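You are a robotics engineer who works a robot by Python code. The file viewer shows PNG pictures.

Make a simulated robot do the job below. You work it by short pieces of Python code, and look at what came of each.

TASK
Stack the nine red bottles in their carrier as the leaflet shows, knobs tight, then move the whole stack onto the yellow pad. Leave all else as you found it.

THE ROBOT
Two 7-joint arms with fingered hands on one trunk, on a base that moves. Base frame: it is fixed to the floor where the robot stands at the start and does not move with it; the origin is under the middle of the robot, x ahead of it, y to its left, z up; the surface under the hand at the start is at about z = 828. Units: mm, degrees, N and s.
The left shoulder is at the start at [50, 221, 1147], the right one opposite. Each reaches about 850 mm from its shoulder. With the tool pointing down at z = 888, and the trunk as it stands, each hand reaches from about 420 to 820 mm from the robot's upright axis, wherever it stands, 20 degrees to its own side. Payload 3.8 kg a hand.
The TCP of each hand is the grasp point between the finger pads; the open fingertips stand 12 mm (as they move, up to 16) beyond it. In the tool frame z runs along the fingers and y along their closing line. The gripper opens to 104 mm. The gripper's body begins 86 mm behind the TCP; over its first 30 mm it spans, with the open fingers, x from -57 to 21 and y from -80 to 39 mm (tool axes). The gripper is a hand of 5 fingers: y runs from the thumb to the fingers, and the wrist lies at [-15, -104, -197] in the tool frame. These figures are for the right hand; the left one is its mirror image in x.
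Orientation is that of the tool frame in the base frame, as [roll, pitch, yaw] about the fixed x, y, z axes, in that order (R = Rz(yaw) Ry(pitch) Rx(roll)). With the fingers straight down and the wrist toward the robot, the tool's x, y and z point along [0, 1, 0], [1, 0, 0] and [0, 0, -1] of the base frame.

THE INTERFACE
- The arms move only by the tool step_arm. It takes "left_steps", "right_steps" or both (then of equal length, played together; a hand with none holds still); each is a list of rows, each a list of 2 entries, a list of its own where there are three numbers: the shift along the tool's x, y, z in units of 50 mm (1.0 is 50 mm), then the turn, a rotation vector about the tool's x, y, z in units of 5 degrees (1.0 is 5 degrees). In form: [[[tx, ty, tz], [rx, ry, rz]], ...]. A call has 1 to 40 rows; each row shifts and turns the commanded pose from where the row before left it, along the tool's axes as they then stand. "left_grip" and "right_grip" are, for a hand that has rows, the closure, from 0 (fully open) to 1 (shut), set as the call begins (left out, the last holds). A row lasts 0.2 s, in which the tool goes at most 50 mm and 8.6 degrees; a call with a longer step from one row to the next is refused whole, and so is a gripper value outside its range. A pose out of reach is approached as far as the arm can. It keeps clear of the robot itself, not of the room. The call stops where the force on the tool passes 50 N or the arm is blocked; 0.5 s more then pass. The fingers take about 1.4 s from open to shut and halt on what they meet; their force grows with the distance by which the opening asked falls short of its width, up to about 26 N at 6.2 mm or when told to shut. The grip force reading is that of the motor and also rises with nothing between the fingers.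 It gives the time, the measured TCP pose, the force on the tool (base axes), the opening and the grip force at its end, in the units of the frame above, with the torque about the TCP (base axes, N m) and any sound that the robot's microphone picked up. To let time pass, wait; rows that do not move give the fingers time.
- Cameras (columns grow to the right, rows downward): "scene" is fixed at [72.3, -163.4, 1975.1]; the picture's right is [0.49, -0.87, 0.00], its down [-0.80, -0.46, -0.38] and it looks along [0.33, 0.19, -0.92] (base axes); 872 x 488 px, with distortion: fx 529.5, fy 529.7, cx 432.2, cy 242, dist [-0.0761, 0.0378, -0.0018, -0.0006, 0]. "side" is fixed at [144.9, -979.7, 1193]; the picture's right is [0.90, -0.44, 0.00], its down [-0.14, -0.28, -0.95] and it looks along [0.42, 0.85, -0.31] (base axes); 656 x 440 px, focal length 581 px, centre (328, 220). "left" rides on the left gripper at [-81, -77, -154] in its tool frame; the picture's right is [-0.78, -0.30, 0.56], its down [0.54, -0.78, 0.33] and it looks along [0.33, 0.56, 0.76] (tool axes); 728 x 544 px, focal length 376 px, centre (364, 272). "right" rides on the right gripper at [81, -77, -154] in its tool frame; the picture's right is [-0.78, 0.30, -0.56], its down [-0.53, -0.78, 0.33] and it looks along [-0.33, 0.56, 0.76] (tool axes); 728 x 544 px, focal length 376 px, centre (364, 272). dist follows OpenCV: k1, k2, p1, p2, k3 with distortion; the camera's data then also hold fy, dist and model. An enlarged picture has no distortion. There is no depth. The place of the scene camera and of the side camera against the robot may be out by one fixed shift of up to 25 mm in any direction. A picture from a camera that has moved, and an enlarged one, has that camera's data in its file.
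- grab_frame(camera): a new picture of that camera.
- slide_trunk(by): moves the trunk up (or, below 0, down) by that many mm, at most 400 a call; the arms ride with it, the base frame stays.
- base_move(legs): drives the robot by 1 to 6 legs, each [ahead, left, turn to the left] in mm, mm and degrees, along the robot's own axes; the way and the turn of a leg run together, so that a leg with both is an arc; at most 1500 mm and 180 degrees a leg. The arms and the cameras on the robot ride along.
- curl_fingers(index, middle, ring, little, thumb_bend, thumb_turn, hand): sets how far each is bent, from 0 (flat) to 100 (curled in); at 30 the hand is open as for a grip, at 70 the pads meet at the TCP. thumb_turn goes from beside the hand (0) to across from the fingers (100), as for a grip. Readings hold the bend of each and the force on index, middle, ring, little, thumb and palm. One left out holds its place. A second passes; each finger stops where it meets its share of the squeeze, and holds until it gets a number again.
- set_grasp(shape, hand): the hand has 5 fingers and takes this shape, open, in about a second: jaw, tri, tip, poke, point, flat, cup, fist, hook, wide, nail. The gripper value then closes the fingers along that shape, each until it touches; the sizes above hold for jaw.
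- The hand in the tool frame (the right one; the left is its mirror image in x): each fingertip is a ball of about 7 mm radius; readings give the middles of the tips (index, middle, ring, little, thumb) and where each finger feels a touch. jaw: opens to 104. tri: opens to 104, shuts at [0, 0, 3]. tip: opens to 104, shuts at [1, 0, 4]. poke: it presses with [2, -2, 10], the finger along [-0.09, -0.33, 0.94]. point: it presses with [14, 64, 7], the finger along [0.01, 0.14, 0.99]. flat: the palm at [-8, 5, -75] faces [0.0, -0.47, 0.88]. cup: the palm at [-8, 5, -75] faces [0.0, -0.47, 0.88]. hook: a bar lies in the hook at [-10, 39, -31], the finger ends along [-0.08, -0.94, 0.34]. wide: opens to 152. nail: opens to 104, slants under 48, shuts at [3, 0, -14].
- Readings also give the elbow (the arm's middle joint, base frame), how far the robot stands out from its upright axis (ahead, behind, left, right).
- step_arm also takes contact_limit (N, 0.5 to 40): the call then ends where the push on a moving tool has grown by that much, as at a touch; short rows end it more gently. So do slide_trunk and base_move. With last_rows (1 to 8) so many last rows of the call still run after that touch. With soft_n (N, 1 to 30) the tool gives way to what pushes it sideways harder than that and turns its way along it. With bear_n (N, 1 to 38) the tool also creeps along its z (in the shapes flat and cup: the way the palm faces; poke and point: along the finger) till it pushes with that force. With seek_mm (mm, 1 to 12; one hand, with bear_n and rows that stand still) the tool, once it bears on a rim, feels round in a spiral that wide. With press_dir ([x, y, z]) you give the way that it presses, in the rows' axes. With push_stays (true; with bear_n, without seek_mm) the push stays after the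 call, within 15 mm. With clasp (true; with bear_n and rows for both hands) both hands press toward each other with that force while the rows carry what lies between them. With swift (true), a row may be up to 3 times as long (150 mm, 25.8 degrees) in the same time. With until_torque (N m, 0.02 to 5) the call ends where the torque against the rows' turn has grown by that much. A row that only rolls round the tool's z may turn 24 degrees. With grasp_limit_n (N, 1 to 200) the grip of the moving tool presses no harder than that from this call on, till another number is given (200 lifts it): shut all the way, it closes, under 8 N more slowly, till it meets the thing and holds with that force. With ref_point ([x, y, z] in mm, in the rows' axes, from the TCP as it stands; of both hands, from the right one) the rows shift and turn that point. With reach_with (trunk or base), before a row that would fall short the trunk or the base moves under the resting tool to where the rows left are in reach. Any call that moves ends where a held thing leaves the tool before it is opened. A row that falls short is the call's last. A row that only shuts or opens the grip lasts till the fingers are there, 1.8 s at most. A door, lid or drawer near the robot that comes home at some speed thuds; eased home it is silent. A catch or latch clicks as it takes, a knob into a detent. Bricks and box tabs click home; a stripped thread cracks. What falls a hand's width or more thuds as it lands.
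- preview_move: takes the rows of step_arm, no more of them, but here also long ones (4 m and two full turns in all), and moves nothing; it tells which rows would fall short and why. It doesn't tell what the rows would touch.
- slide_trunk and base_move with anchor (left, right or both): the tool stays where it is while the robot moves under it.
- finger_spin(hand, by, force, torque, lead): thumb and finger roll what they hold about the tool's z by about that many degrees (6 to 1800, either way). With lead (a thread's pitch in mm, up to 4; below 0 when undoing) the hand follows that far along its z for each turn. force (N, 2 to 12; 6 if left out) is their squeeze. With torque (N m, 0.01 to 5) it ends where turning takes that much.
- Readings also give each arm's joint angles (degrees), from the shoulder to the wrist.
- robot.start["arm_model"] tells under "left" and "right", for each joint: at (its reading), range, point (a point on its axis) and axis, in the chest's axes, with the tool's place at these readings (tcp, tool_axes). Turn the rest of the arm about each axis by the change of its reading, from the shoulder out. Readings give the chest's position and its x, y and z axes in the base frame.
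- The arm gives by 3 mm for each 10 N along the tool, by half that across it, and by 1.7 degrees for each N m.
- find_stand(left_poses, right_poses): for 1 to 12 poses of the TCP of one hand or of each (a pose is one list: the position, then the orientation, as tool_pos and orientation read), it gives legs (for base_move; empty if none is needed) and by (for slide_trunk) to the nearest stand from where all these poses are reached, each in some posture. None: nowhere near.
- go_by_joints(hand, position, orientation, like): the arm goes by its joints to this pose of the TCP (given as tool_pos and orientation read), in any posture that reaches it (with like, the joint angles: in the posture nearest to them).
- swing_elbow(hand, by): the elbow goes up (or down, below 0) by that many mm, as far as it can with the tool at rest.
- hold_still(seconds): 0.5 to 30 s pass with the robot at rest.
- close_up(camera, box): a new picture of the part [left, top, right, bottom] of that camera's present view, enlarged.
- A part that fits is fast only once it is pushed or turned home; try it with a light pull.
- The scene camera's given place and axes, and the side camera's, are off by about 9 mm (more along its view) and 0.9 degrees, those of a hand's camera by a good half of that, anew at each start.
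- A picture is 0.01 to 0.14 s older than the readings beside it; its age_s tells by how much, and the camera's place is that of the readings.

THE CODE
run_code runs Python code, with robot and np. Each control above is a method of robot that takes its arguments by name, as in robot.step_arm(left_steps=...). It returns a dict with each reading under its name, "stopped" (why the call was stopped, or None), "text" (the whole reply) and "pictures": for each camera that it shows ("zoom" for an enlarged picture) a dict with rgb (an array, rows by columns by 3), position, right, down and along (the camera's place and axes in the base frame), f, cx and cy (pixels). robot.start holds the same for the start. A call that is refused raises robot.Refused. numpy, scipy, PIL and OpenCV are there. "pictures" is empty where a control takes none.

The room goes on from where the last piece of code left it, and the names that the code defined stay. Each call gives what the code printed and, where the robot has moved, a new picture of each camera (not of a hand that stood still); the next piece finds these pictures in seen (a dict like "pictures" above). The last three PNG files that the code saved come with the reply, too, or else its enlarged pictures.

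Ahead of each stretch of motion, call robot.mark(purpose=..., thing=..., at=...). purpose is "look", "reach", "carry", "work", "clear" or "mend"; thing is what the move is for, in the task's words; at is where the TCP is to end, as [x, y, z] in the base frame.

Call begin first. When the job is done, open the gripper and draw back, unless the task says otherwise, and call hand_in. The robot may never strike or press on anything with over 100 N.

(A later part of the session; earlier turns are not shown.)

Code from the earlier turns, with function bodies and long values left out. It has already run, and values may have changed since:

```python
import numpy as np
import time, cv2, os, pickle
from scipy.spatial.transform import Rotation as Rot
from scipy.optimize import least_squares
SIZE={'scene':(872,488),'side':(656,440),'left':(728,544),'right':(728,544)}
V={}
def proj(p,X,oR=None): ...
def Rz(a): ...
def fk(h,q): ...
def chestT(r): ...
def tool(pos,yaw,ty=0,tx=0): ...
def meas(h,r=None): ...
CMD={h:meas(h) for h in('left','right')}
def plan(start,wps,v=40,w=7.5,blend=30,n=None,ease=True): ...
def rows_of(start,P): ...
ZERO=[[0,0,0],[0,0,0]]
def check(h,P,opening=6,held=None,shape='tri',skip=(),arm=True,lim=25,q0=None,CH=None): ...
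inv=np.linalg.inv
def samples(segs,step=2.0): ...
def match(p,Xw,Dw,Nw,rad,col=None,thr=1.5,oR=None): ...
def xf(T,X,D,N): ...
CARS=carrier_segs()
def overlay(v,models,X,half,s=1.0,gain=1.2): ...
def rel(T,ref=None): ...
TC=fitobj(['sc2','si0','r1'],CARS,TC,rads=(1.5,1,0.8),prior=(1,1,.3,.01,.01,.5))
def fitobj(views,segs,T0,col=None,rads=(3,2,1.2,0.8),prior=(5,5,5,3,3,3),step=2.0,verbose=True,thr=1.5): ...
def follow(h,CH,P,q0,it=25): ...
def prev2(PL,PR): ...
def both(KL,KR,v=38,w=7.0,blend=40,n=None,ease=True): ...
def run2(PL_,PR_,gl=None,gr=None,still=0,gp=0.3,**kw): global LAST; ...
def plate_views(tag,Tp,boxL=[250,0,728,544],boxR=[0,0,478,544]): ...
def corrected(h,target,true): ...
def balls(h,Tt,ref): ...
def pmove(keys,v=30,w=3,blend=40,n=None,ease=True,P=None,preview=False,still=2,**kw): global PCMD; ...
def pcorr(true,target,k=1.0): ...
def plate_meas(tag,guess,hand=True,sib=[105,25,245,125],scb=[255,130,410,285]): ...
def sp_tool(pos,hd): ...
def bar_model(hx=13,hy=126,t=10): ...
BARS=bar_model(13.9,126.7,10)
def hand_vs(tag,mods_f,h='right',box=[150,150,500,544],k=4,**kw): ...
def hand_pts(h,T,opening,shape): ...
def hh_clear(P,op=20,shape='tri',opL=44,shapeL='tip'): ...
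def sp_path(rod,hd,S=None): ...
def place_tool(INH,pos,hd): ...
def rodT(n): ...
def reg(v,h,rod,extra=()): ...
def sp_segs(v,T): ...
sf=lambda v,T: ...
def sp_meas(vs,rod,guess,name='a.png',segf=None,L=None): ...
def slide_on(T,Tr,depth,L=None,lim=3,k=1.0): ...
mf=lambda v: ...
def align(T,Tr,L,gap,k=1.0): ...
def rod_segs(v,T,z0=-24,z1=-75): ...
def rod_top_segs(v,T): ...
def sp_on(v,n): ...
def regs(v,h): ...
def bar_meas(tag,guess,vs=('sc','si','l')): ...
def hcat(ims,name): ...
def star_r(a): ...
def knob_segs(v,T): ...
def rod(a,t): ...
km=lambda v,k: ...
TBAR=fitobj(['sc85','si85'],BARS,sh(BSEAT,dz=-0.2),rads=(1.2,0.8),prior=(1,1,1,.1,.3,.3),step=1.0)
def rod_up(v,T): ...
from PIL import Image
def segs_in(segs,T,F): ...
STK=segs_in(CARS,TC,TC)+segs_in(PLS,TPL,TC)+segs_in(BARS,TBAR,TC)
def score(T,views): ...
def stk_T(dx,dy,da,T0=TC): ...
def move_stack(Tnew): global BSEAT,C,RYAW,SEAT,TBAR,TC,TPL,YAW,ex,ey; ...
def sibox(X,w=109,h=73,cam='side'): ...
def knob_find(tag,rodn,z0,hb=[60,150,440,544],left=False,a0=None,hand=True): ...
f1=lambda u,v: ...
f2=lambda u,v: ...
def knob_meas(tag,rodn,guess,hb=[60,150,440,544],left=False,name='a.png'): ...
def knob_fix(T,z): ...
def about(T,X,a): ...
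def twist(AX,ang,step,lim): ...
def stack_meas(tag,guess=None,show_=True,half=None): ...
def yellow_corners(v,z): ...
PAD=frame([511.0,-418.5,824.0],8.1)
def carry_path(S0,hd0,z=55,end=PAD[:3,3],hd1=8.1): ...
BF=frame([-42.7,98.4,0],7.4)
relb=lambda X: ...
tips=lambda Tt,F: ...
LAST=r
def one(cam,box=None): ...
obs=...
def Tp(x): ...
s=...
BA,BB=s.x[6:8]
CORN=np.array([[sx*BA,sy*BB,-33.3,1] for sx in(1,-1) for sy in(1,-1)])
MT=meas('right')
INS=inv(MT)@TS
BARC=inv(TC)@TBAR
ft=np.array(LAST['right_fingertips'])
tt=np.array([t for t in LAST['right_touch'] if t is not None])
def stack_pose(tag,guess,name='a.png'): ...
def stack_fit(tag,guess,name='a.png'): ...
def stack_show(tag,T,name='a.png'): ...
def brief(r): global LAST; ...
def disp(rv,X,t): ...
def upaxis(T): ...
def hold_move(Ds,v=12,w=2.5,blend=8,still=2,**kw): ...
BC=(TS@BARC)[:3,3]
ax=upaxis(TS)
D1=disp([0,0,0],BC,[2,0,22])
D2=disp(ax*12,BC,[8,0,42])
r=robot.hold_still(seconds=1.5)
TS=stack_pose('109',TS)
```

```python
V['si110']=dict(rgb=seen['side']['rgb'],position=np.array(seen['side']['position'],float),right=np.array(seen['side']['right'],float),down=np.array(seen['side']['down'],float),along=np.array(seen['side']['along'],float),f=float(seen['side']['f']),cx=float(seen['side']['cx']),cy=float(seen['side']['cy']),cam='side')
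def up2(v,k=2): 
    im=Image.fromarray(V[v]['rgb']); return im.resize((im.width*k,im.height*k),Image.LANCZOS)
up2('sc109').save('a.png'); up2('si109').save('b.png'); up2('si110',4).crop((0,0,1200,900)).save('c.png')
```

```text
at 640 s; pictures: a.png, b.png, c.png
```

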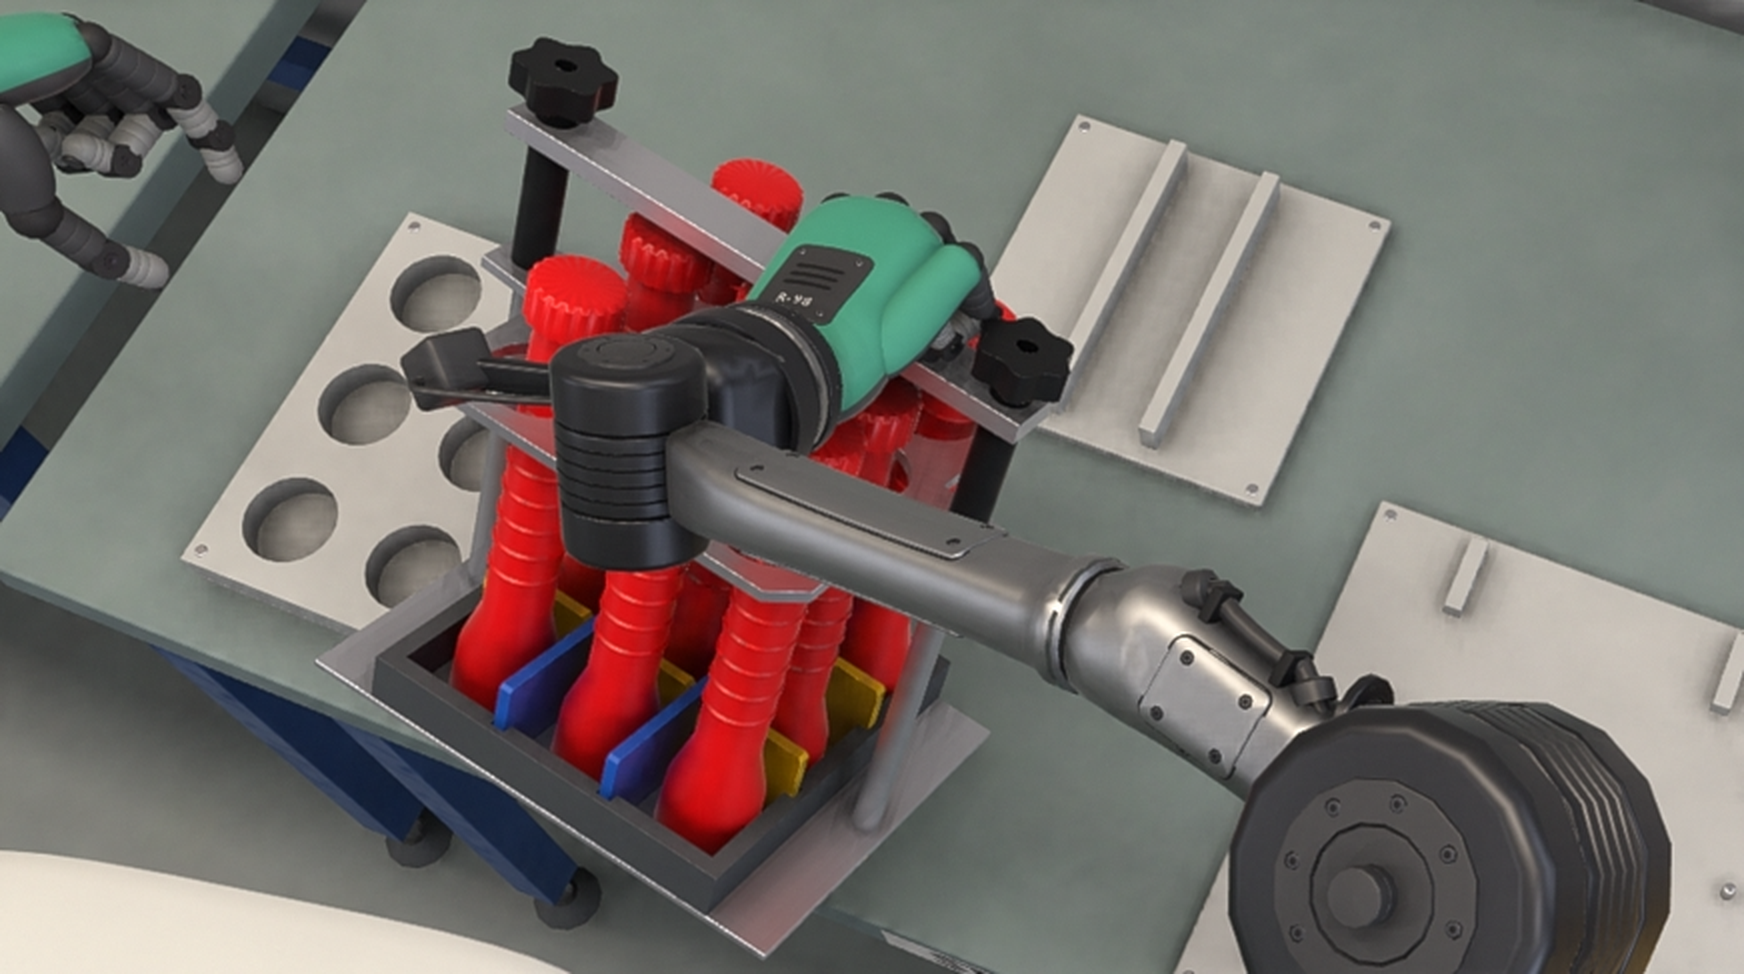

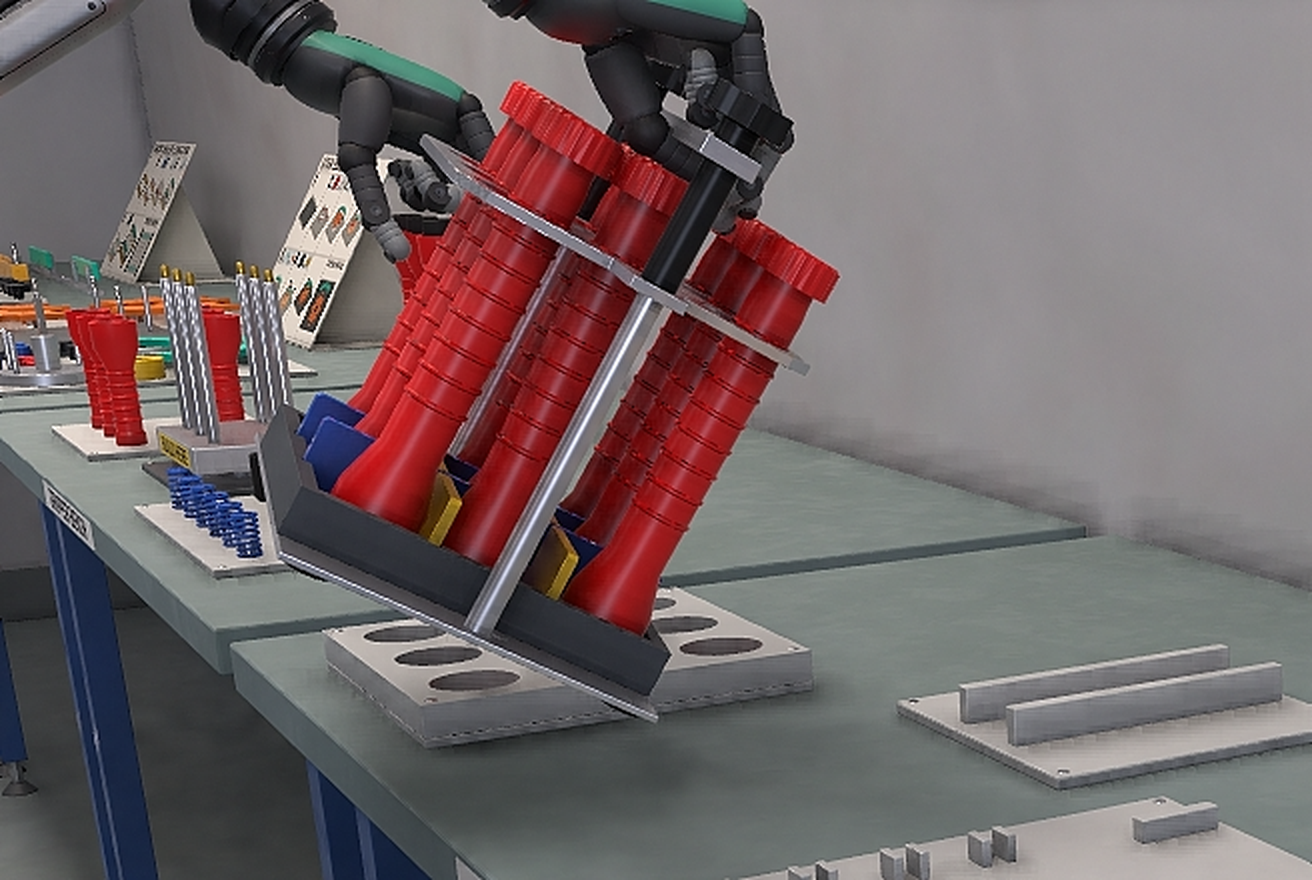

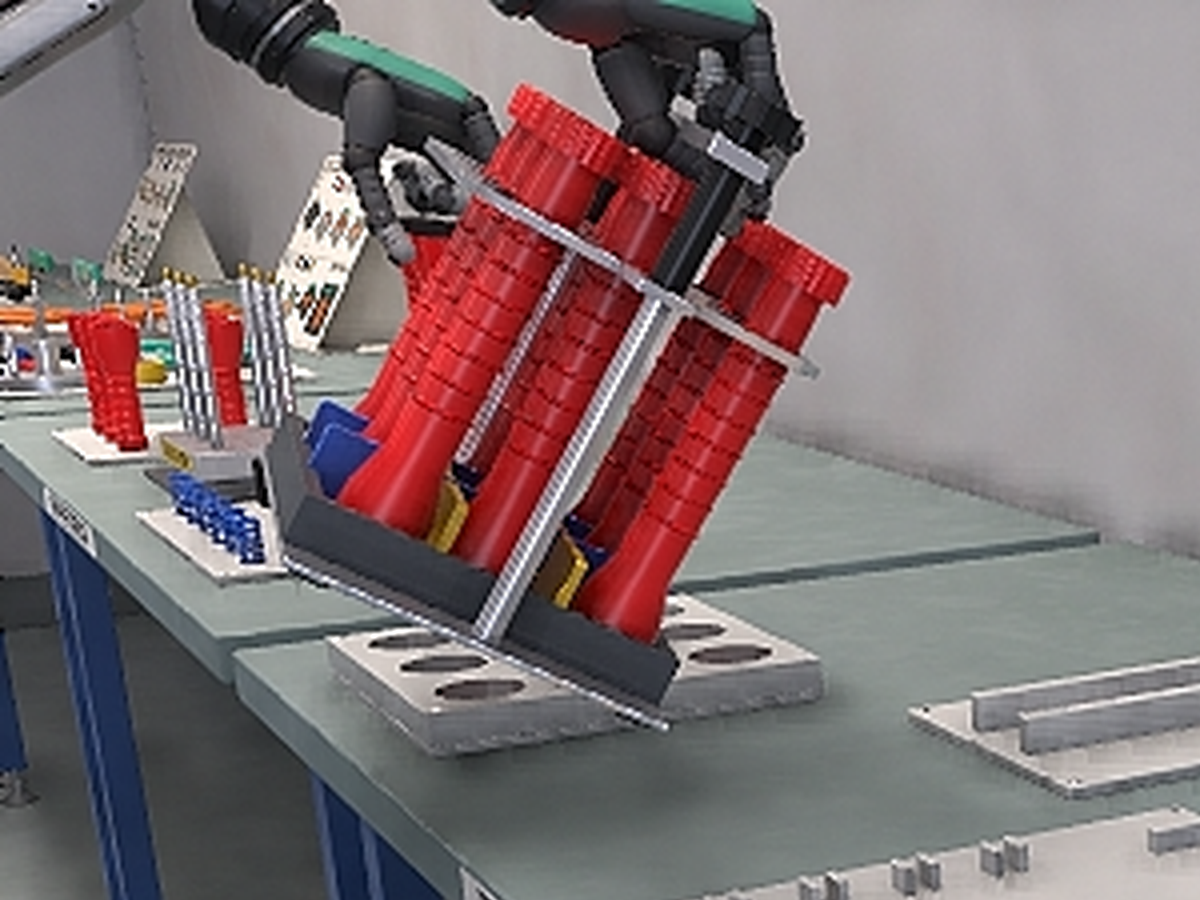

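```python
def ptfit(obs,x0,k=2):
    s=least_squares(lambda x:np.concatenate([np.array(proj(V[v],(Tp(x)@[*X,1])[:3]))-(np.array(u)/k-0.25) for v,u,X in obs]),x0); print('ptfit',s.x,np.abs(s.fun).max()); return Tp(s.x)
KL,KR,NL,NR,FR,RF=(0,113,261.5),(0,-113,261.5),(-BA,BB,-26),(-BA,-BB,-26.5),(BA,-BB,-26),(0,-113,-26)
T=ptfit([('sc109',(567,66),KL),('sc109',(1027,347),KR),('sc109',(318,661),NL),('sc109',(765,957),NR),('sc109',(990,733),FR),('sc109',(868,820),RF),('si109',(280,553),NR),('si109',(657,717),FR),('si109',(478,627),RF),('si109',(752,103),KR)],[300,290,960,10,30,-10])
TS=fitobj(['sc109','si109'],STK,T,rads=(3,2,1.2),prior=(5,5,5,2,2,2)); stack_show('109',TS)
T2=fitobj(['si110'],STK,TS,rads=(4,3,2),prior=(3,3,3,2,2,2)); print(rel(T2,TS))
MT=meas('right'); print('tool in bar',inv(TS@BARC)@MT); print('CoG guess',(TS@BARC@[0,0,-160,1])[:3]-MT[:3,3])
print('cmd vs meas',rel(CMD['right'],MT))
```

```text
ptfit [298.63 291.62 958.83   2.    31.82 -12.99] 2.5790862720128302
  fit ['sc109 n=1877 med=0.60', 'si109 n=2110 med=0.57'] d [ 0.12  1.17  0.08  0.04  0.04 -0.  ]
stack [298.75 292.79 958.92] up [ 0.52 -0.09  0.85] tilt 31.8 yaw 1.3 corners z [892.32 869.82 991.41 968.9 ]
bar centre [ 421.24  270.48 1160.03] in tool [ 48.31  12.89 -49.8 ] tool z in bar [ 0.71 -0.2  -0.67]
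tips in bar [[ 26.24 -51.52 -32.98]
 [ 14.3  -67.3  -25.79]
 [ 33.   -52.94 -18.33]]
  fit ['si110 n=2129 med=1.28'] d [-0.9  -0.08  0.68  0.19  0.05  0.47]
[-1.13 -0.05  0.12 -0.08  0.1   0.49]
tool in bar [[ -0.06   0.7    0.71  29.43]
 [  0.94   0.29  -0.2  -58.9 ]
 [ -0.34   0.65  -0.67 -30.4 ]
 [  0.     0.     0.     1.  ]]
CoG guess [-89.93  70.27 -90.03]
cmd vs meas [-0.51 -2.57 -6.38  2.22  3.17 -0.12]
at 640 s; pictures: a.png
```

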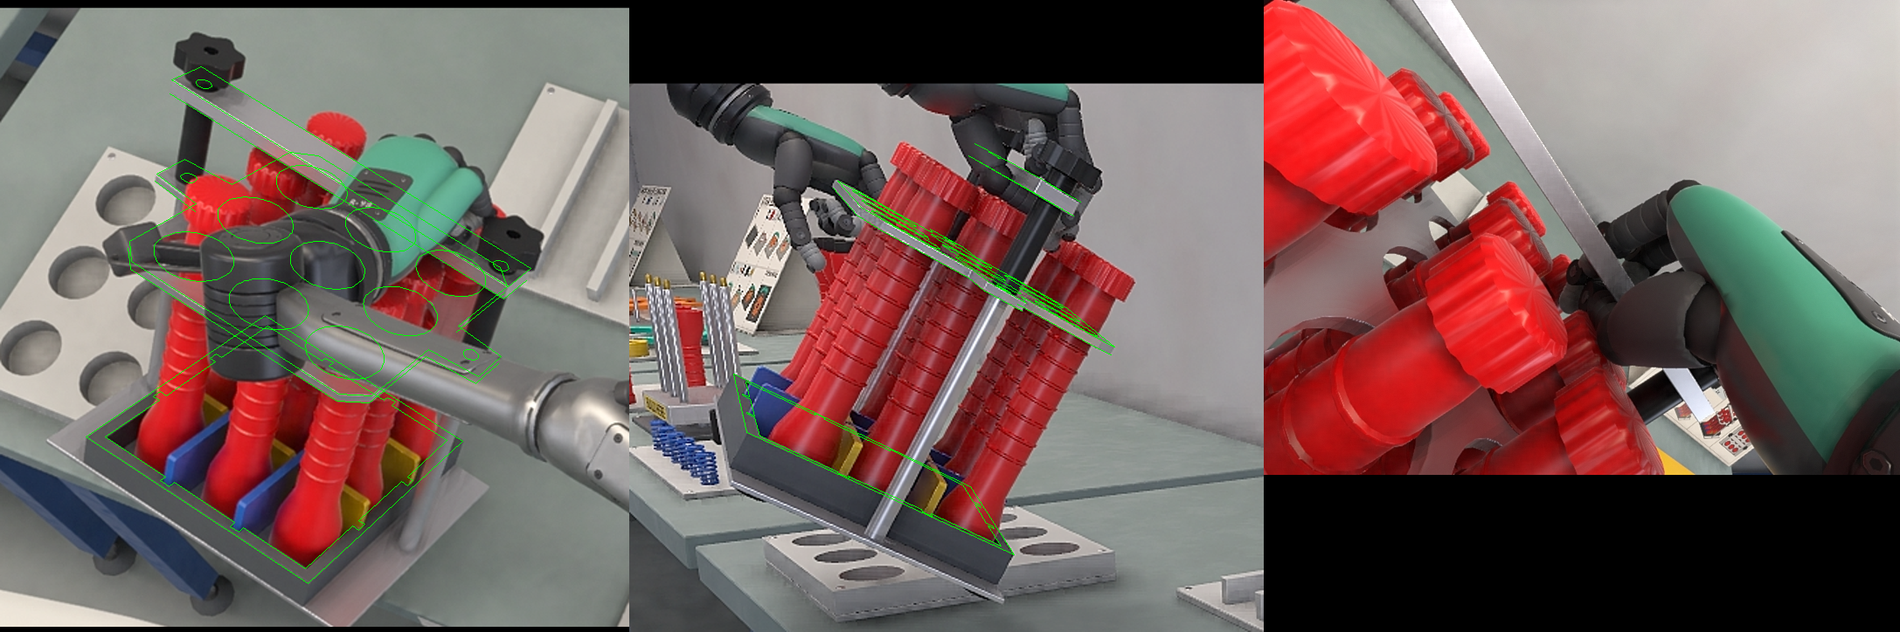

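```python
BS=TS@BARC
def barpose(pos,f,yaw=8.1):
    """bar pose a share f of the way from its present lean to upright"""
    R0=Rot.from_matrix(BS[:3,:3]); R1=Rot.from_matrix(Rz(yaw)); R=Rot.from_rotvec((R1*R0.inv()).as_rotvec()*f)*R0
    T=np.eye(4); T[:3,:3]=R.as_matrix(); T[:3,3]=pos; return T
wps=[barpose([445,150,1172],0.45),barpose([478,-40,1172],0.9),barpose([500,-230,1165],1.0),barpose([509,-405,1150],1.0),barpose([511,-418.5,1132],1.0)]
S0=CMD['right'].copy(); Ds=[w_@inv(BS) for w_ in wps]
P=plan(S0,[D_@S0 for D_ in Ds],v=25,w=2.6,blend=40); print(len(P))
for T in P[::3]+[P[-1]]:
    c=(CORN@(T@inv(S0)@TS).T)[:,:3]; i=c[:,2].argmin(); print(c[i].round(),c[:,0].max().round(),end=' | ')
print()
q=check('right',P,10,lim=-99)
print(robot.preview_move(right_steps=rows_of(S0,P))['text'])
```

```text
31
[366. 166. 870.] 373.0 | [417. 101. 873.] 417.0 | [469.  30. 879.] 469.0 | [512. -44. 884.] 512.0 | [ 554. -117.  891.] 554.0 | [ 580. -190.  895.] 580.0 | [ 595. -263.  895.] 595.0 | [ 609. -336.  894.] 609.0 | [ 614. -409.  889.] 614.0 | [ 618. -482.  882.] 618.0 | [ 621. -527.  862.] 621.0 | [ 621. -527.  862.] 621.0 | 
  check right rows 31 joint margin 7 q_end [  15.  114.  -43.   81. -129.  -32. -138.] []
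every row is in reach
right fingertips at the last pose, as now bent (base frame): [[530.0, -468.0, 1103.0], [522.0, -486.0, 1110.0], [492.0, -494.0, 1158.0], [491.0, -506.0, 1165.0], [538.0, -468.0, 1117.0]]
at 644 s; pictures: scene, side
```

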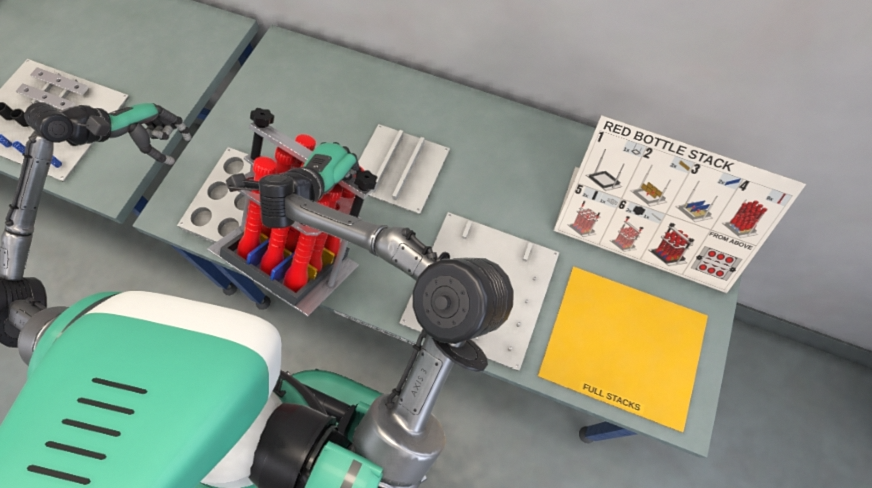

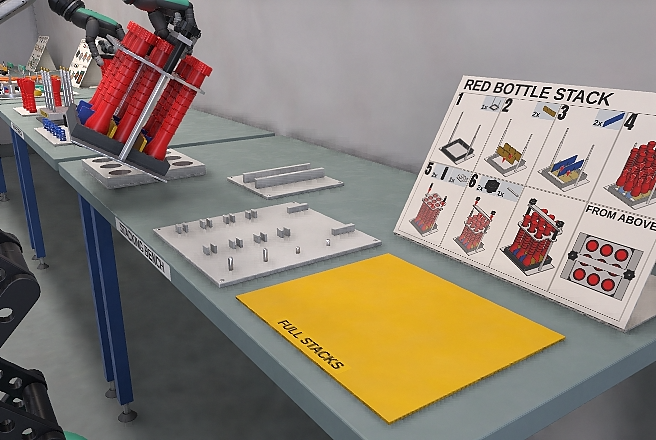

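```python
CH=chestT(LAST); q0=np.array(LAST['right_joint angles'])
for rx,ry in [(483,-150),(500,-120),(520,-120),(520,-180),(540,-150),(500,-60)]:
    e=(BF@[rx,ry,1165,1])[:3]
    wps=[barpose((BS[:3,3]+e)/2+[0,0,8],0.5),barpose(e,1.0)]
    P=plan(S0,[w_@inv(BS)@S0 for w_ in wps],v=22,w=2.6,blend=40)
    dn=barpose(np.r_[e[:2],1094],1.0); Pd=plan(P[-1],[dn@inv(BS)@S0],v=25)
    vert=tool((dn@[0,-55,-12,1])[:3],8.1); Pv=plan(Pd[-1],[vert],v=25,w=5); upv=vert.copy(); upv[2,3]+=70; Pu=plan(vert,[upv])
    o=follow('right',CH,P+Pd+Pv+Pu,q0); n1,n2,n3=len(P),len(P)+len(Pd),len(P)+len(Pd)+len(Pv)
    print((rx,ry),len(P),'err %.1f'%max(a[1] for a in o),'margin %.0f'%min(a[2] for a in o),'q carry',o[n1-1][0].round(),'down',o[n2-1][0].round(),'vert',o[n3-1][0].round(),'elbow',relb(o[n2-1][3][3]))
```

```text
(483, -150) 15 err 74.3 margin 0 q carry [  96.   79.  -88.  142. -164.   60. -116.] down [  70.   78.  -77.  142. -164.   60. -111.] vert [ 101.   66.  -84.  123. -112.   78. -123.] elbow [ 121. -500. 1176.]
(500, -120) 15 err 72.9 margin 0 q carry [ 101.   70.  -95.  138. -164.   65. -113.] down [  93.   69. -100.  138. -164.   65. -105.] vert [ 106.   60.  -90.  119. -112.   77. -119.] elbow [ 167. -484. 1199.]
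(520, -120) 15 err 68.4 margin 0 q carry [ 101.   68.  -95.  134. -164.   63. -113.] down [  93.   67. -100.  134. -164.   63. -105.] vert [ 107.   57.  -91.  114. -112.   75. -121.] elbow [ 177. -478. 1199.]
(520, -180) 16 err 58.3 margin 0 q carry [  92.   79.  -85.  133. -163.   52. -120.] down [  54.   77.  -59.  133. -164.   51. -117.] vert [  98.   66.  -81.  114. -112.   75. -131.] elbow [ 116. -499. 1160.]
(540, -150) 15 err 61.4 margin 0 q carry [  97.   71.  -90.  130. -164.   56. -117.] down [  73.   70.  -77.  129. -164.   56. -114.] vert [ 104.   59.  -89.  110. -111.   73. -127.] elbow [ 156. -486. 1166.]
(500, -60) 15 err 39.7 margin 0 q carry [ 113.   56. -106.  135. -164.   73. -103.] down [ 130.   42. -137.  134. -164.   73.  -77.] vert [ 111.   49.  -95.  117. -112.   77. -110.] elbow [ 237. -401. 1323.]
at 644 s; pictures: none, as the robot has not moved
```

```python
RNG=np.array(robot.start['arm_model']['right']['range'])
def best_q(T,CH,q0,it=60):
    """posture on this branch that keeps farthest from the joint limits"""
    A=inv(CH)@T; mid=RNG.mean(1); hw=(RNG[:,1]-RNG[:,0])/2
    def res(q):
        F=fk('right',q); F=F[0] if isinstance(F,tuple) else F
        e=np.r_[F[:3,3]-A[:3,3],np.degrees(Rot.from_matrix(F[:3,:3]@A[:3,:3].T).as_rotvec())*2]
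        return np.r_[e,3*np.exp(-(hw-np.abs(q-mid))/15)]
    s=least_squares(res,np.clip(q0,RNG[:,0]+1,RNG[:,1]-1),bounds=(RNG[:,0],RNG[:,1]),max_nfev=it)
    return s.x,np.linalg.norm(s.fun[:6]),(hw-np.abs(s.x-mid)).min()
for rx,ry in [(483,61),(500,0),(540,0),(540,-60),(580,-60),(580,-150),(540,-300),(483,-400),(483,-584)]:
    e=(BF@[rx,ry,1094,1])[:3]; dn=barpose(e,1.0); T1=dn@inv(BS)@S0; vert=tool((dn@[0,-55,-12,1])[:3],8.1)
    a=best_q(T1,CH,q0); b=best_q(vert,CH,q0)
    print((rx,ry),'lean',a[0].round(),'%.1f %.0f'%a[1:],'| vert',b[0].round(),'%.1f %.0f'%b[1:])
```

```text
(483, 61) lean [ 134.    9. -133.  125. -152.   80.  -63.] 0.1 12 | vert [ 120.   26. -103.  109. -106.   76.  -94.] 0.0 35
(500, 0) lean [ 136.   21. -139.  129. -161.   75.  -64.] 0.4 3 | vert [ 118.   37. -102.  112. -109.   75. -102.] 0.0 32
(540, 0) lean [ 133.   21. -139.  121. -162.   70.  -67.] 0.4 2 | vert [ 115.   34. -101.  103. -109.   73. -108.] 0.0 41
(540, -60) lean [ 140.   27. -147.  125. -164.   65.  -65.] 5.8 0 | vert [ 113.   45.  -99.  107. -110.   73. -114.] 0.0 37
(580, -60) lean [ 137.   24. -147.  117. -164.   59.  -65.] 5.6 0 | vert [ 111.   40.  -99.   97. -109.   70. -119.] 0.0 45
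(580, -150) lean [  30.   42.  -20.  118. -164.   53. -163.] 11.0 0 | vert [ 110.   53.  -97.  100. -108.   68. -130.] 0.0 42
(540, -300) lean [ 128.   91. -132.  120. -164.   26. -123.] 7.5 0 | vert [ 114.   75. -101.  103. -101.   64. -150.] 0.0 22
(483, -400) lean [ 111.  109. -113.  118. -145.   10. -151.] 0.1 19 | vert [  31.   94.  -18.  104.  -92.   62. -167.] 0.2 5
(483, -584) lean [  18.  108.  -46.   80. -130.  -31. -142.] 0.0 30 | vert [  18.  103.  -16.   84.  -90.   48. -172.] 37.0 0
at 644 s; pictures: none, as the robot has not moved
```

```python
e=(BF@[483,88,1166,1])[:3]
wps=[barpose((BS[:3,3]+e)/2+[0,0,6],0.5),barpose(e,1.0)]
S0=CMD['right'].copy(); Ds=[w_@inv(BS) for w_ in wps]
for D_ in Ds: print((CORN@(D_@TS).T)[:,:3].round())
print(best_q(Ds[-1]@S0,CH,q0))
robot.mark(purpose='mend',thing='the whole stack',at=(Ds[-1]@meas('right'))[:3,3].round(1).tolist())
r=hold_move(Ds,v=12,w=2.6,blend=30,still=2)
if r is not None:
    TS=stack_pose('111',Ds[-1]@TS)
```

```text
[[434. 400. 891.]
 [448. 154. 877.]
 [250. 386. 943.]
 [265. 140. 928.]]
[[501. 383. 896.]
 [535. 139. 896.]
 [312. 357. 897.]
 [346. 112. 897.]]
(array([ 136.75,   13.58, -121.09,  122.34, -143.41,   79.17,  -75.47]), np.float64(0.04244009782171778), np.float64(20.5912995834492))
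t 648.5 None [459.5, 192.8, 1133.9] [137.5, 19.9, 103.5] F [-0.26, -0.32, -18.35] M [-1.64, -0.93, 0.46] bend [74.0, 79.0, 100.0, 100.0, 79.0, 100.0] ff [0.0, 0.0, 0.0, 0.0, 0.4, 0.1] gf 0.0 q [ 137.   12. -122.  122. -144.   81.  -75.]
  tips [[8.1, -2.7, -2.0], [-8.5, -10.0, -12.2], [-24.5, -3.3, -66.1], [-37.4, -5.2, -70.8], [1.2, 12.1, -6.8]] touch [None, None, None, None, [-0.1, -7.4, -38.0]]
  fit ['sc111 n=1288 med=0.89', 'si111 n=1621 med=0.94'] d [-6.13 -5.86 -1.83 -0.82  1.4   2.46]
stack [417.63 241.88 927.64] up [0.03 0.01 1.  ] tilt 1.9 yaw 10.5 corners z [890.17 892.47 896.24 898.55]
bar centre [ 424.53  245.56 1164.04] in tool [ 47.31  13.54 -47.09] tool z in bar [ 0.71 -0.21 -0.68]
tips in bar [[ 21.87 -50.62 -33.17]
 [ 10.16 -66.04 -25.55]
 [ 29.23 -52.26 -17.91]]
at 650 s; pictures: scene, right, side, a.png
```

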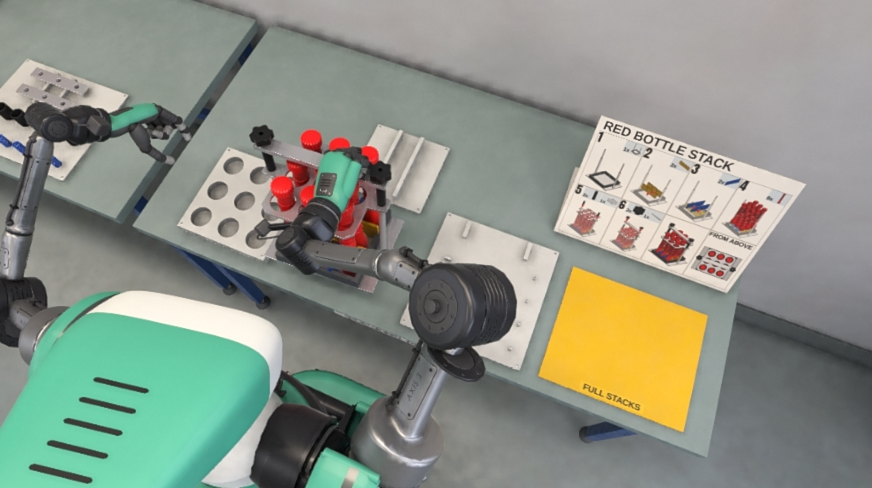

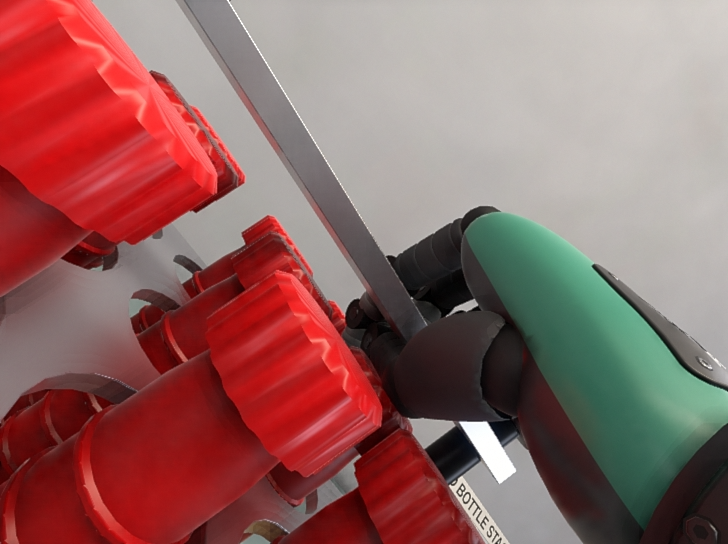

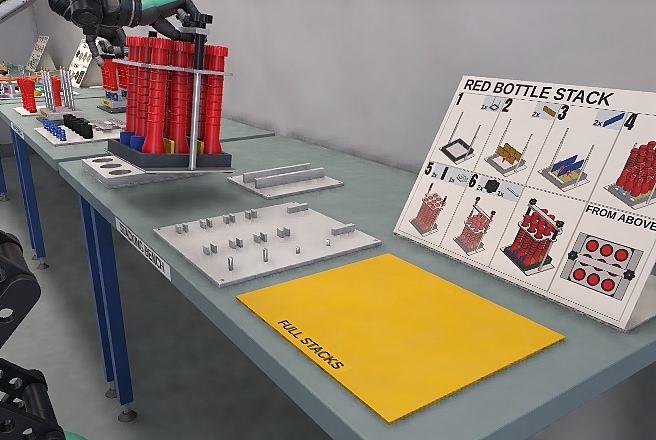

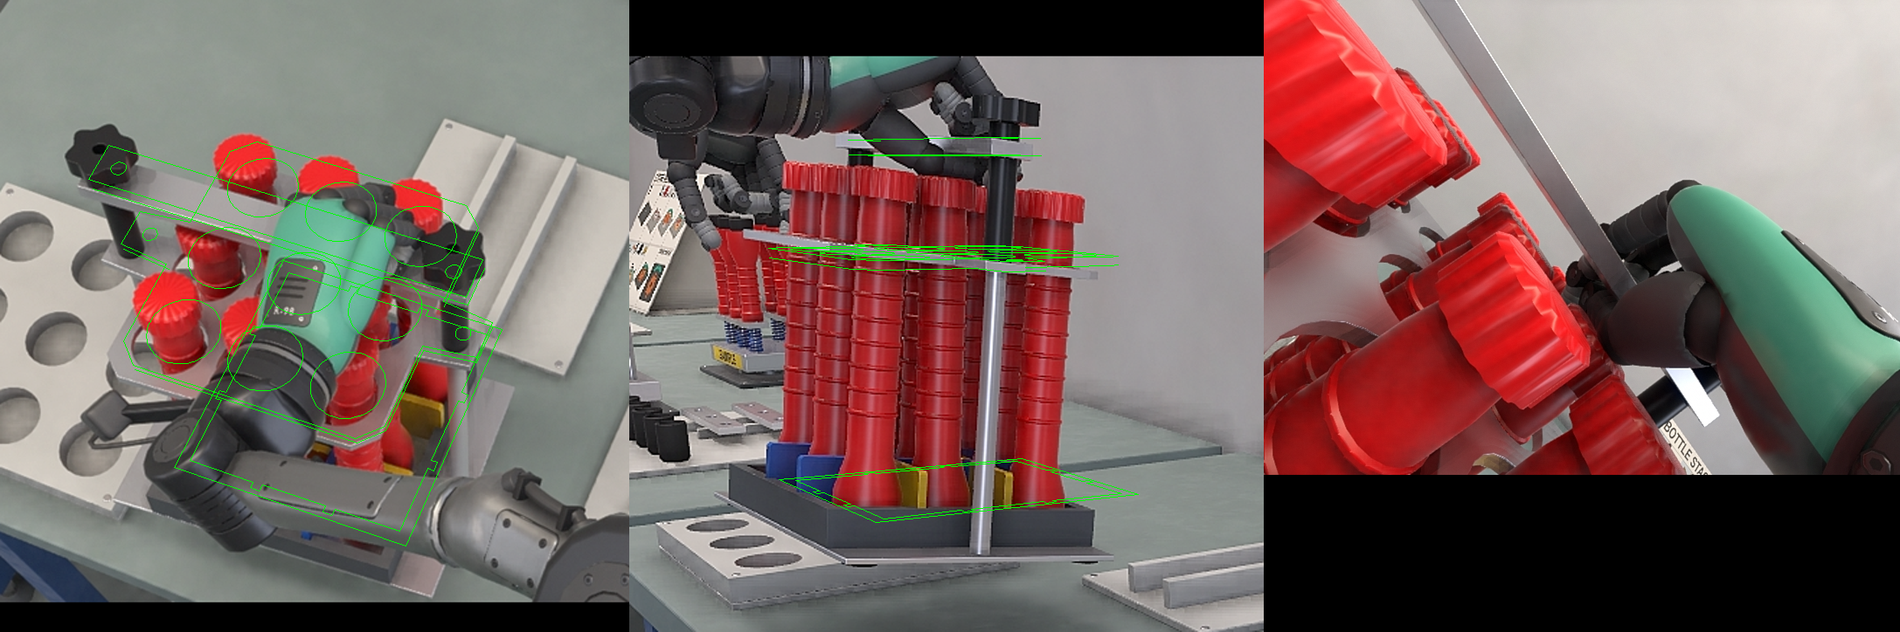

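```python
STKX=STK+[((BA*sx,-BB,-26.3),(BA*sx,BB,-26.3)) for sx in(1,-1)]+[((-BA,BB*sy,-26.3),(BA,BB*sy,-26.3)) for sy in(1,-1)]
SMP=samples(STK,5.0); SMP2=samples(segs_in(CARS,TC,TC)+segs_in(BARS,TBAR,TC),3.0)
from scipy import ndimage
def edge_dt(v):
    g=cv2.cvtColor(V[v]['rgb'],cv2.COLOR_RGB2LAB); e=np.zeros(g.shape[:2],bool)
    for ch,lo,hi in((0,40,90),(1,20,50)): e|=cv2.Canny(cv2.GaussianBlur(g[...,ch],(0,0),0.8),lo,hi)>0
    return e
def stack_search(tag,guess,n=14,sig=(10,10,6,5,5,4),views=None,seed=0):
    vs=views or ['sc'+tag,'si'+tag]; rng=np.random.default_rng(seed); best=None; piv=(guess@[0,0,200,1])[:3]
    for i in range(n):
        d=rng.normal(size=6)*sig*(i>0); G_=disp(d[3:],piv,d[:3])@guess
        T=fitobj(vs,STKX,G_,rads=(9,5,3),prior=(30,30,30,15,15,15),step=7.0,verbose=False)
        sc=0
        for v in vs:
            p=V[v]; Xw,Dw,Nw=xf(T,*SMP2); ok,m,nn=match(p,Xw,Dw,Nw,3.0,None,2.5); sc+=np.exp(-(((proj(p,Xw)-m)*nn).sum(1)[ok]/0.9)**2).sum()
        if best is None or sc>best[0]: best=(sc,T)
    print('score',best[0]); return fitobj(vs,STKX,best[1],rads=(3,2,1.2),prior=(8,8,8,4,4,4))
import time; t0=time.time()
g0=disp([6,6,0],(TS@[0,0,230,1])[:3],[0,14,0])@TS
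TS=stack_search('111',g0); print(time.time()-t0)
stack_show('111',TS)
```

```text
score 369.8334918562866
  fit ['sc111 n=1549 med=0.89', 'si111 n=2120 med=1.05'] d [ 0.07  0.18 -0.3   0.02  0.13 -0.18]
8.044532537460327
stack [402.46 290.63 924.13] up [ 0.11 -0.03  0.99] tilt 6.4 yaw 6.0 corners z [885.44 876.41 905.68 896.65]
bar centre [ 428.19  284.75 1159.19] in tool [ 84.26  28.23 -44.8 ] tool z in bar [ 0.77 -0.18 -0.61]
tips in bar [[  19.88  -88.65  -23.32]
 [   8.85 -104.57  -15.73]
 [  26.17  -88.95   -7.51]]
at 650 s; pictures: a.png
```

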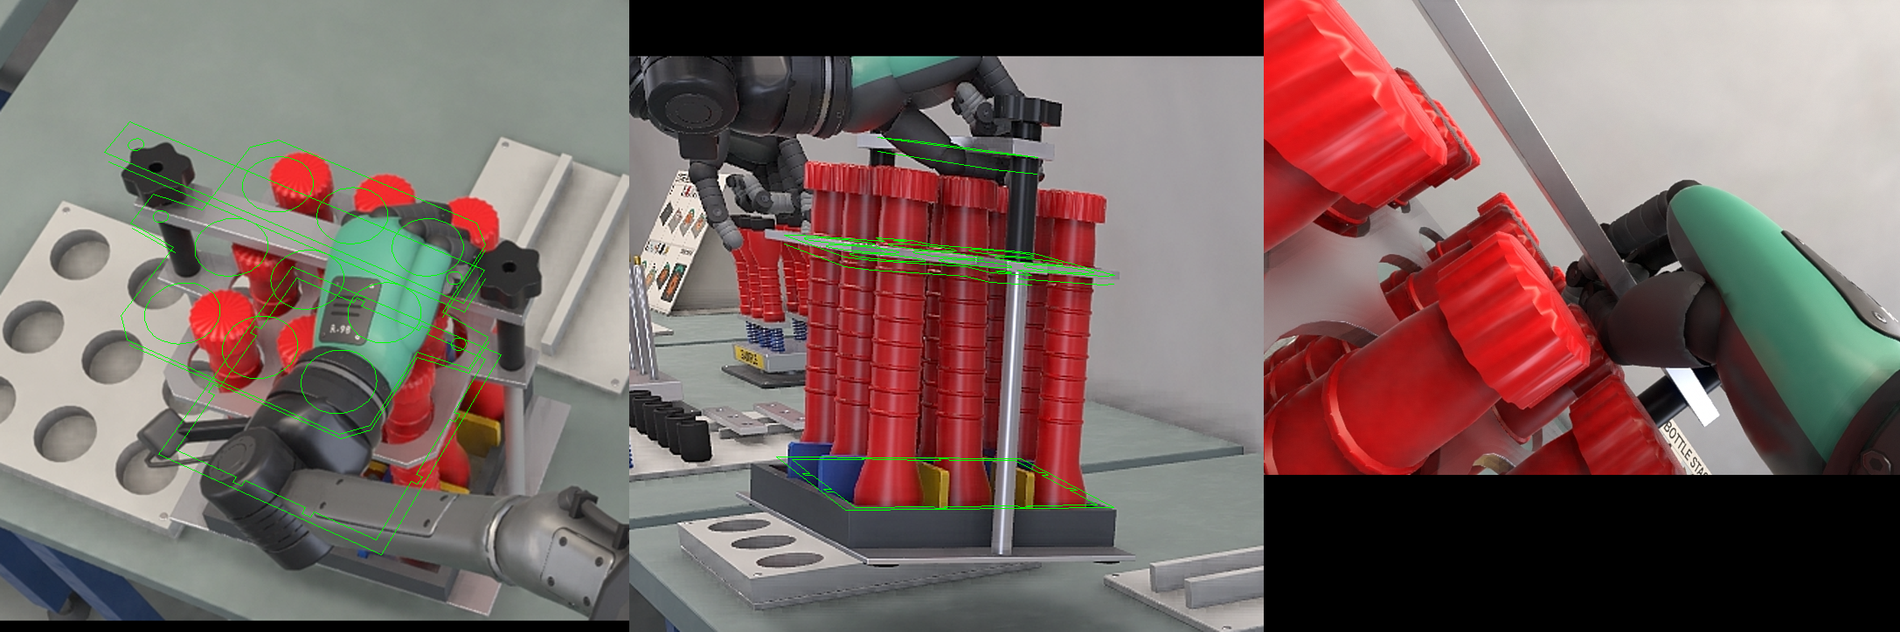

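```python
up2('sc111').save('a.png'); up2('si111').save('b.png')
```

```text
at 650 s; pictures: a.png, b.png
```

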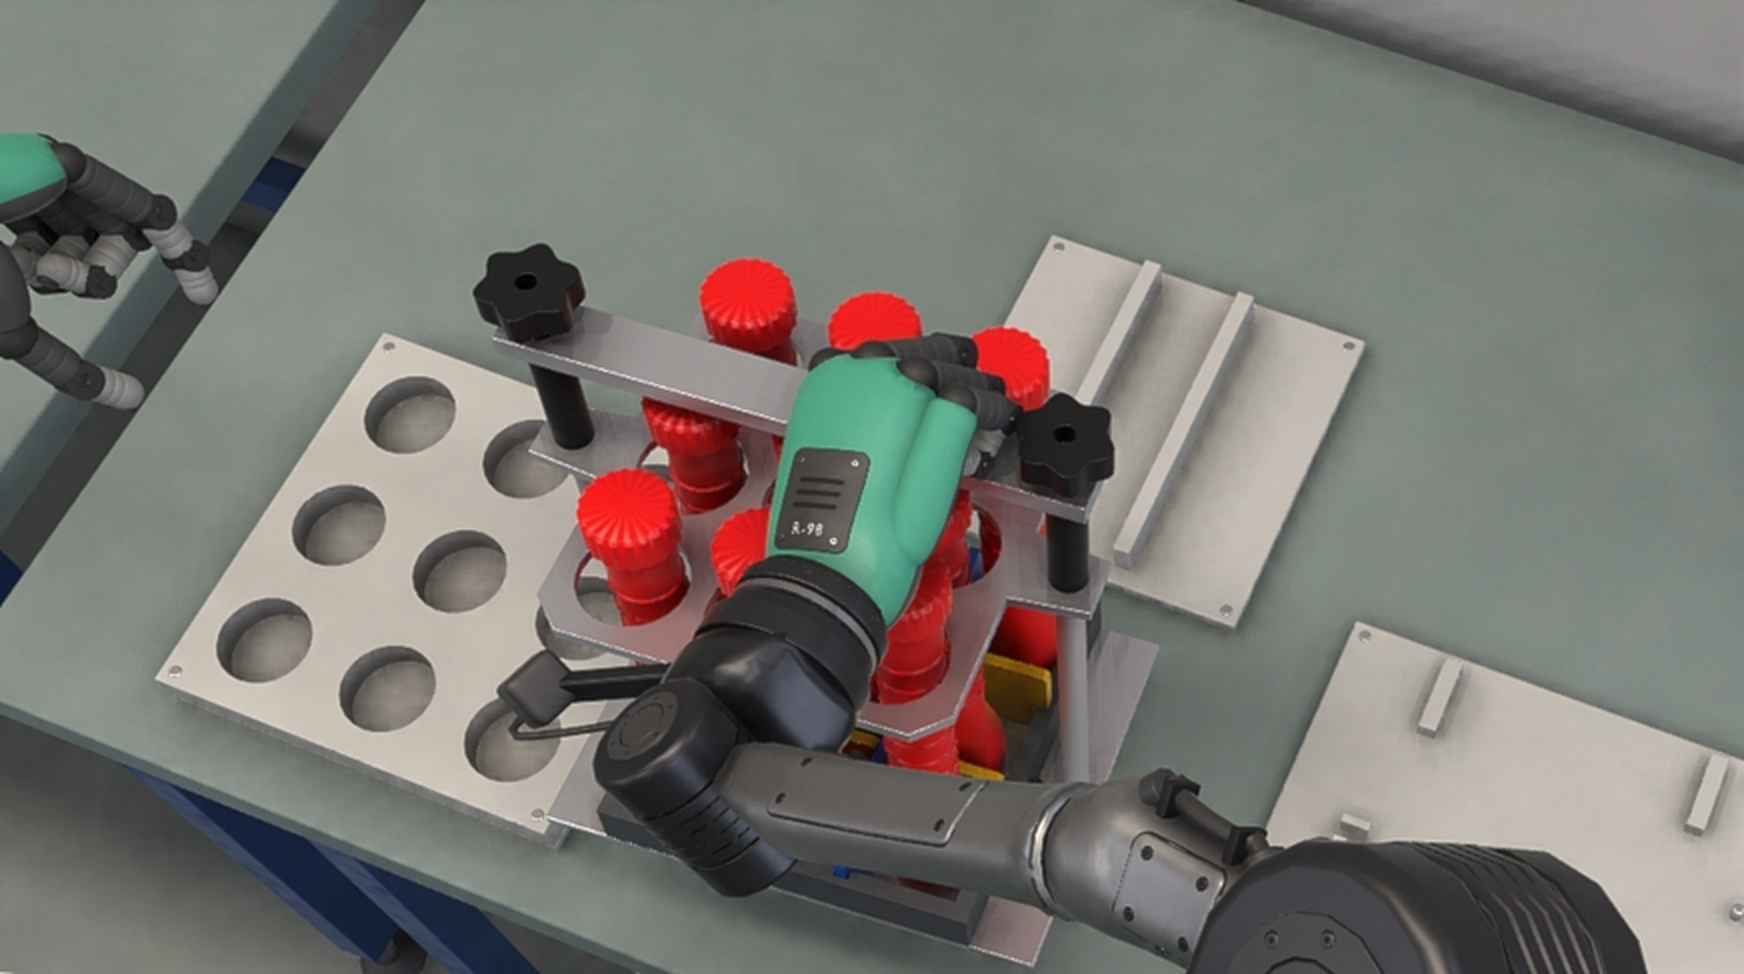

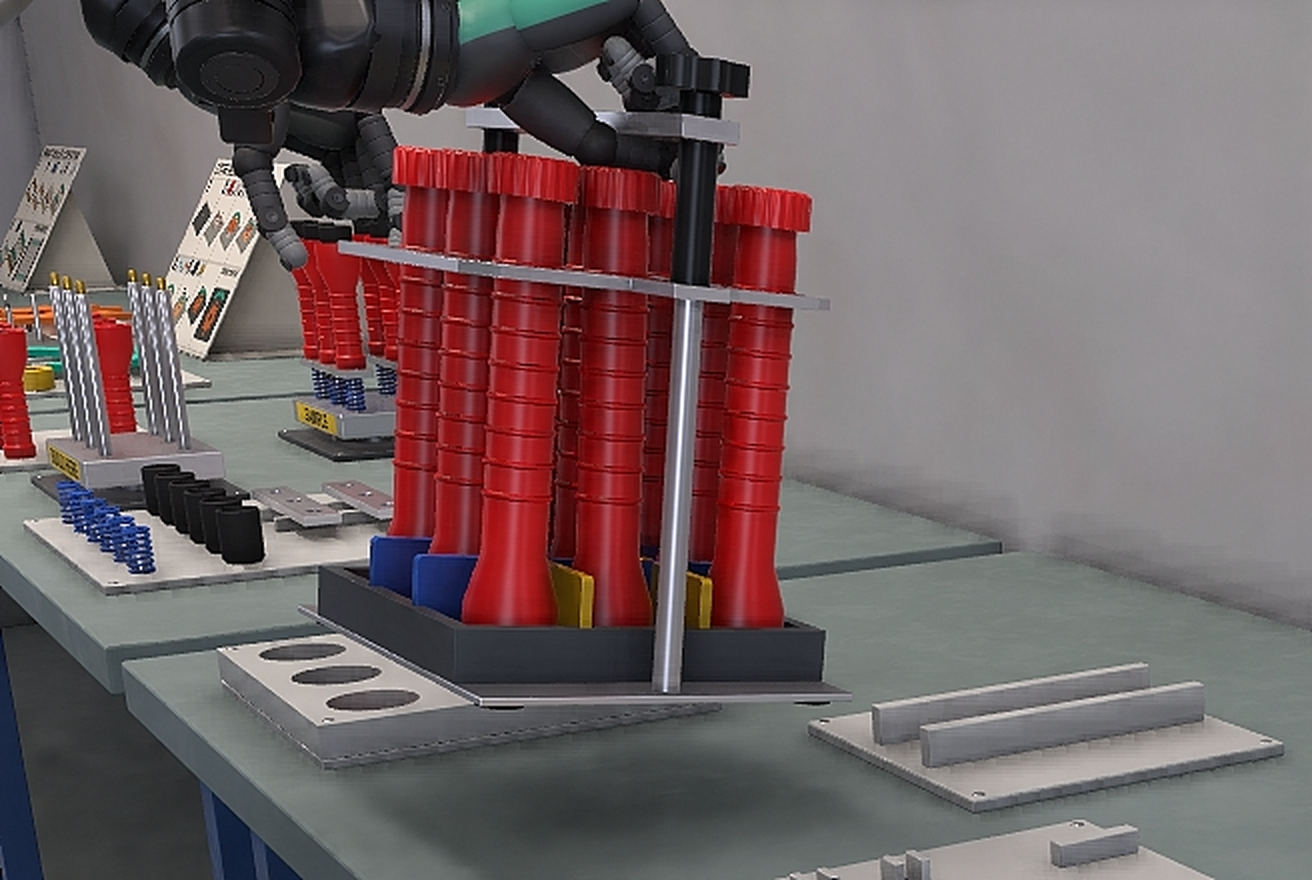

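```python
T=ptfit([('sc111',(525,282),KL),('sc111',(1066,434),KR),('sc111',(548,818),NL),('sc111',(1033,964),NR),('sc111',(1159,647),FR),('si111',(481,699),NR),('si111',(851,693),FR),('si111',(299,608),NL),('si111',(666,689),RF),('si111',(704,60),KR)],[410,250,925,0,5,0])
TS=fitobj(['sc111','si111'],STK,T,rads=(3,2,1.2),prior=(5,5,5,2,2,2)); stack_show('111',TS)
MT=meas('right'); print('tool in bar',inv(TS@BARC)@MT); print('CoG guess',(TS@BARC@[0,0,-160,1])[:3]-MT[:3,3])
BS=TS@BARC; print(relb(BS[:3,3]),relb(PAD[:3,3]))
```

```text
ptfit [386.37 242.62 931.8   -0.67   7.88  -0.34] 3.4829403159442336
  fit ['sc111 n=1715 med=0.73', 'si111 n=2241 med=0.62'] d [-0.36 -0.06 -0.77 -0.39  0.31  0.32]
stack [386.   242.56 931.02] up [0.14 0.02 0.99] tilt 8.2 yaw 12.9 corners z [886.26 882.81 913.32 909.87]
bar centre [ 419.31  246.94 1165.16] in tool [ 49.43  10.99 -52.14] tool z in bar [ 0.77 -0.25 -0.59]
tips in bar [[ 28.06 -54.72 -30.07]
 [ 14.94 -69.47 -23.52]
 [ 33.62 -56.32 -14.06]]
tool in bar [[  0.04   0.64   0.77  31.02]
 [  0.94   0.25  -0.25 -62.14]
 [ -0.35   0.73  -0.59 -26.45]
 [  0.     0.     0.     1.  ]]
CoG guess [ -61.94   51.34 -127.23]
[ 477.   88. 1165.] [ 483. -584.  824.]
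at 650 s; pictures: a.png
```

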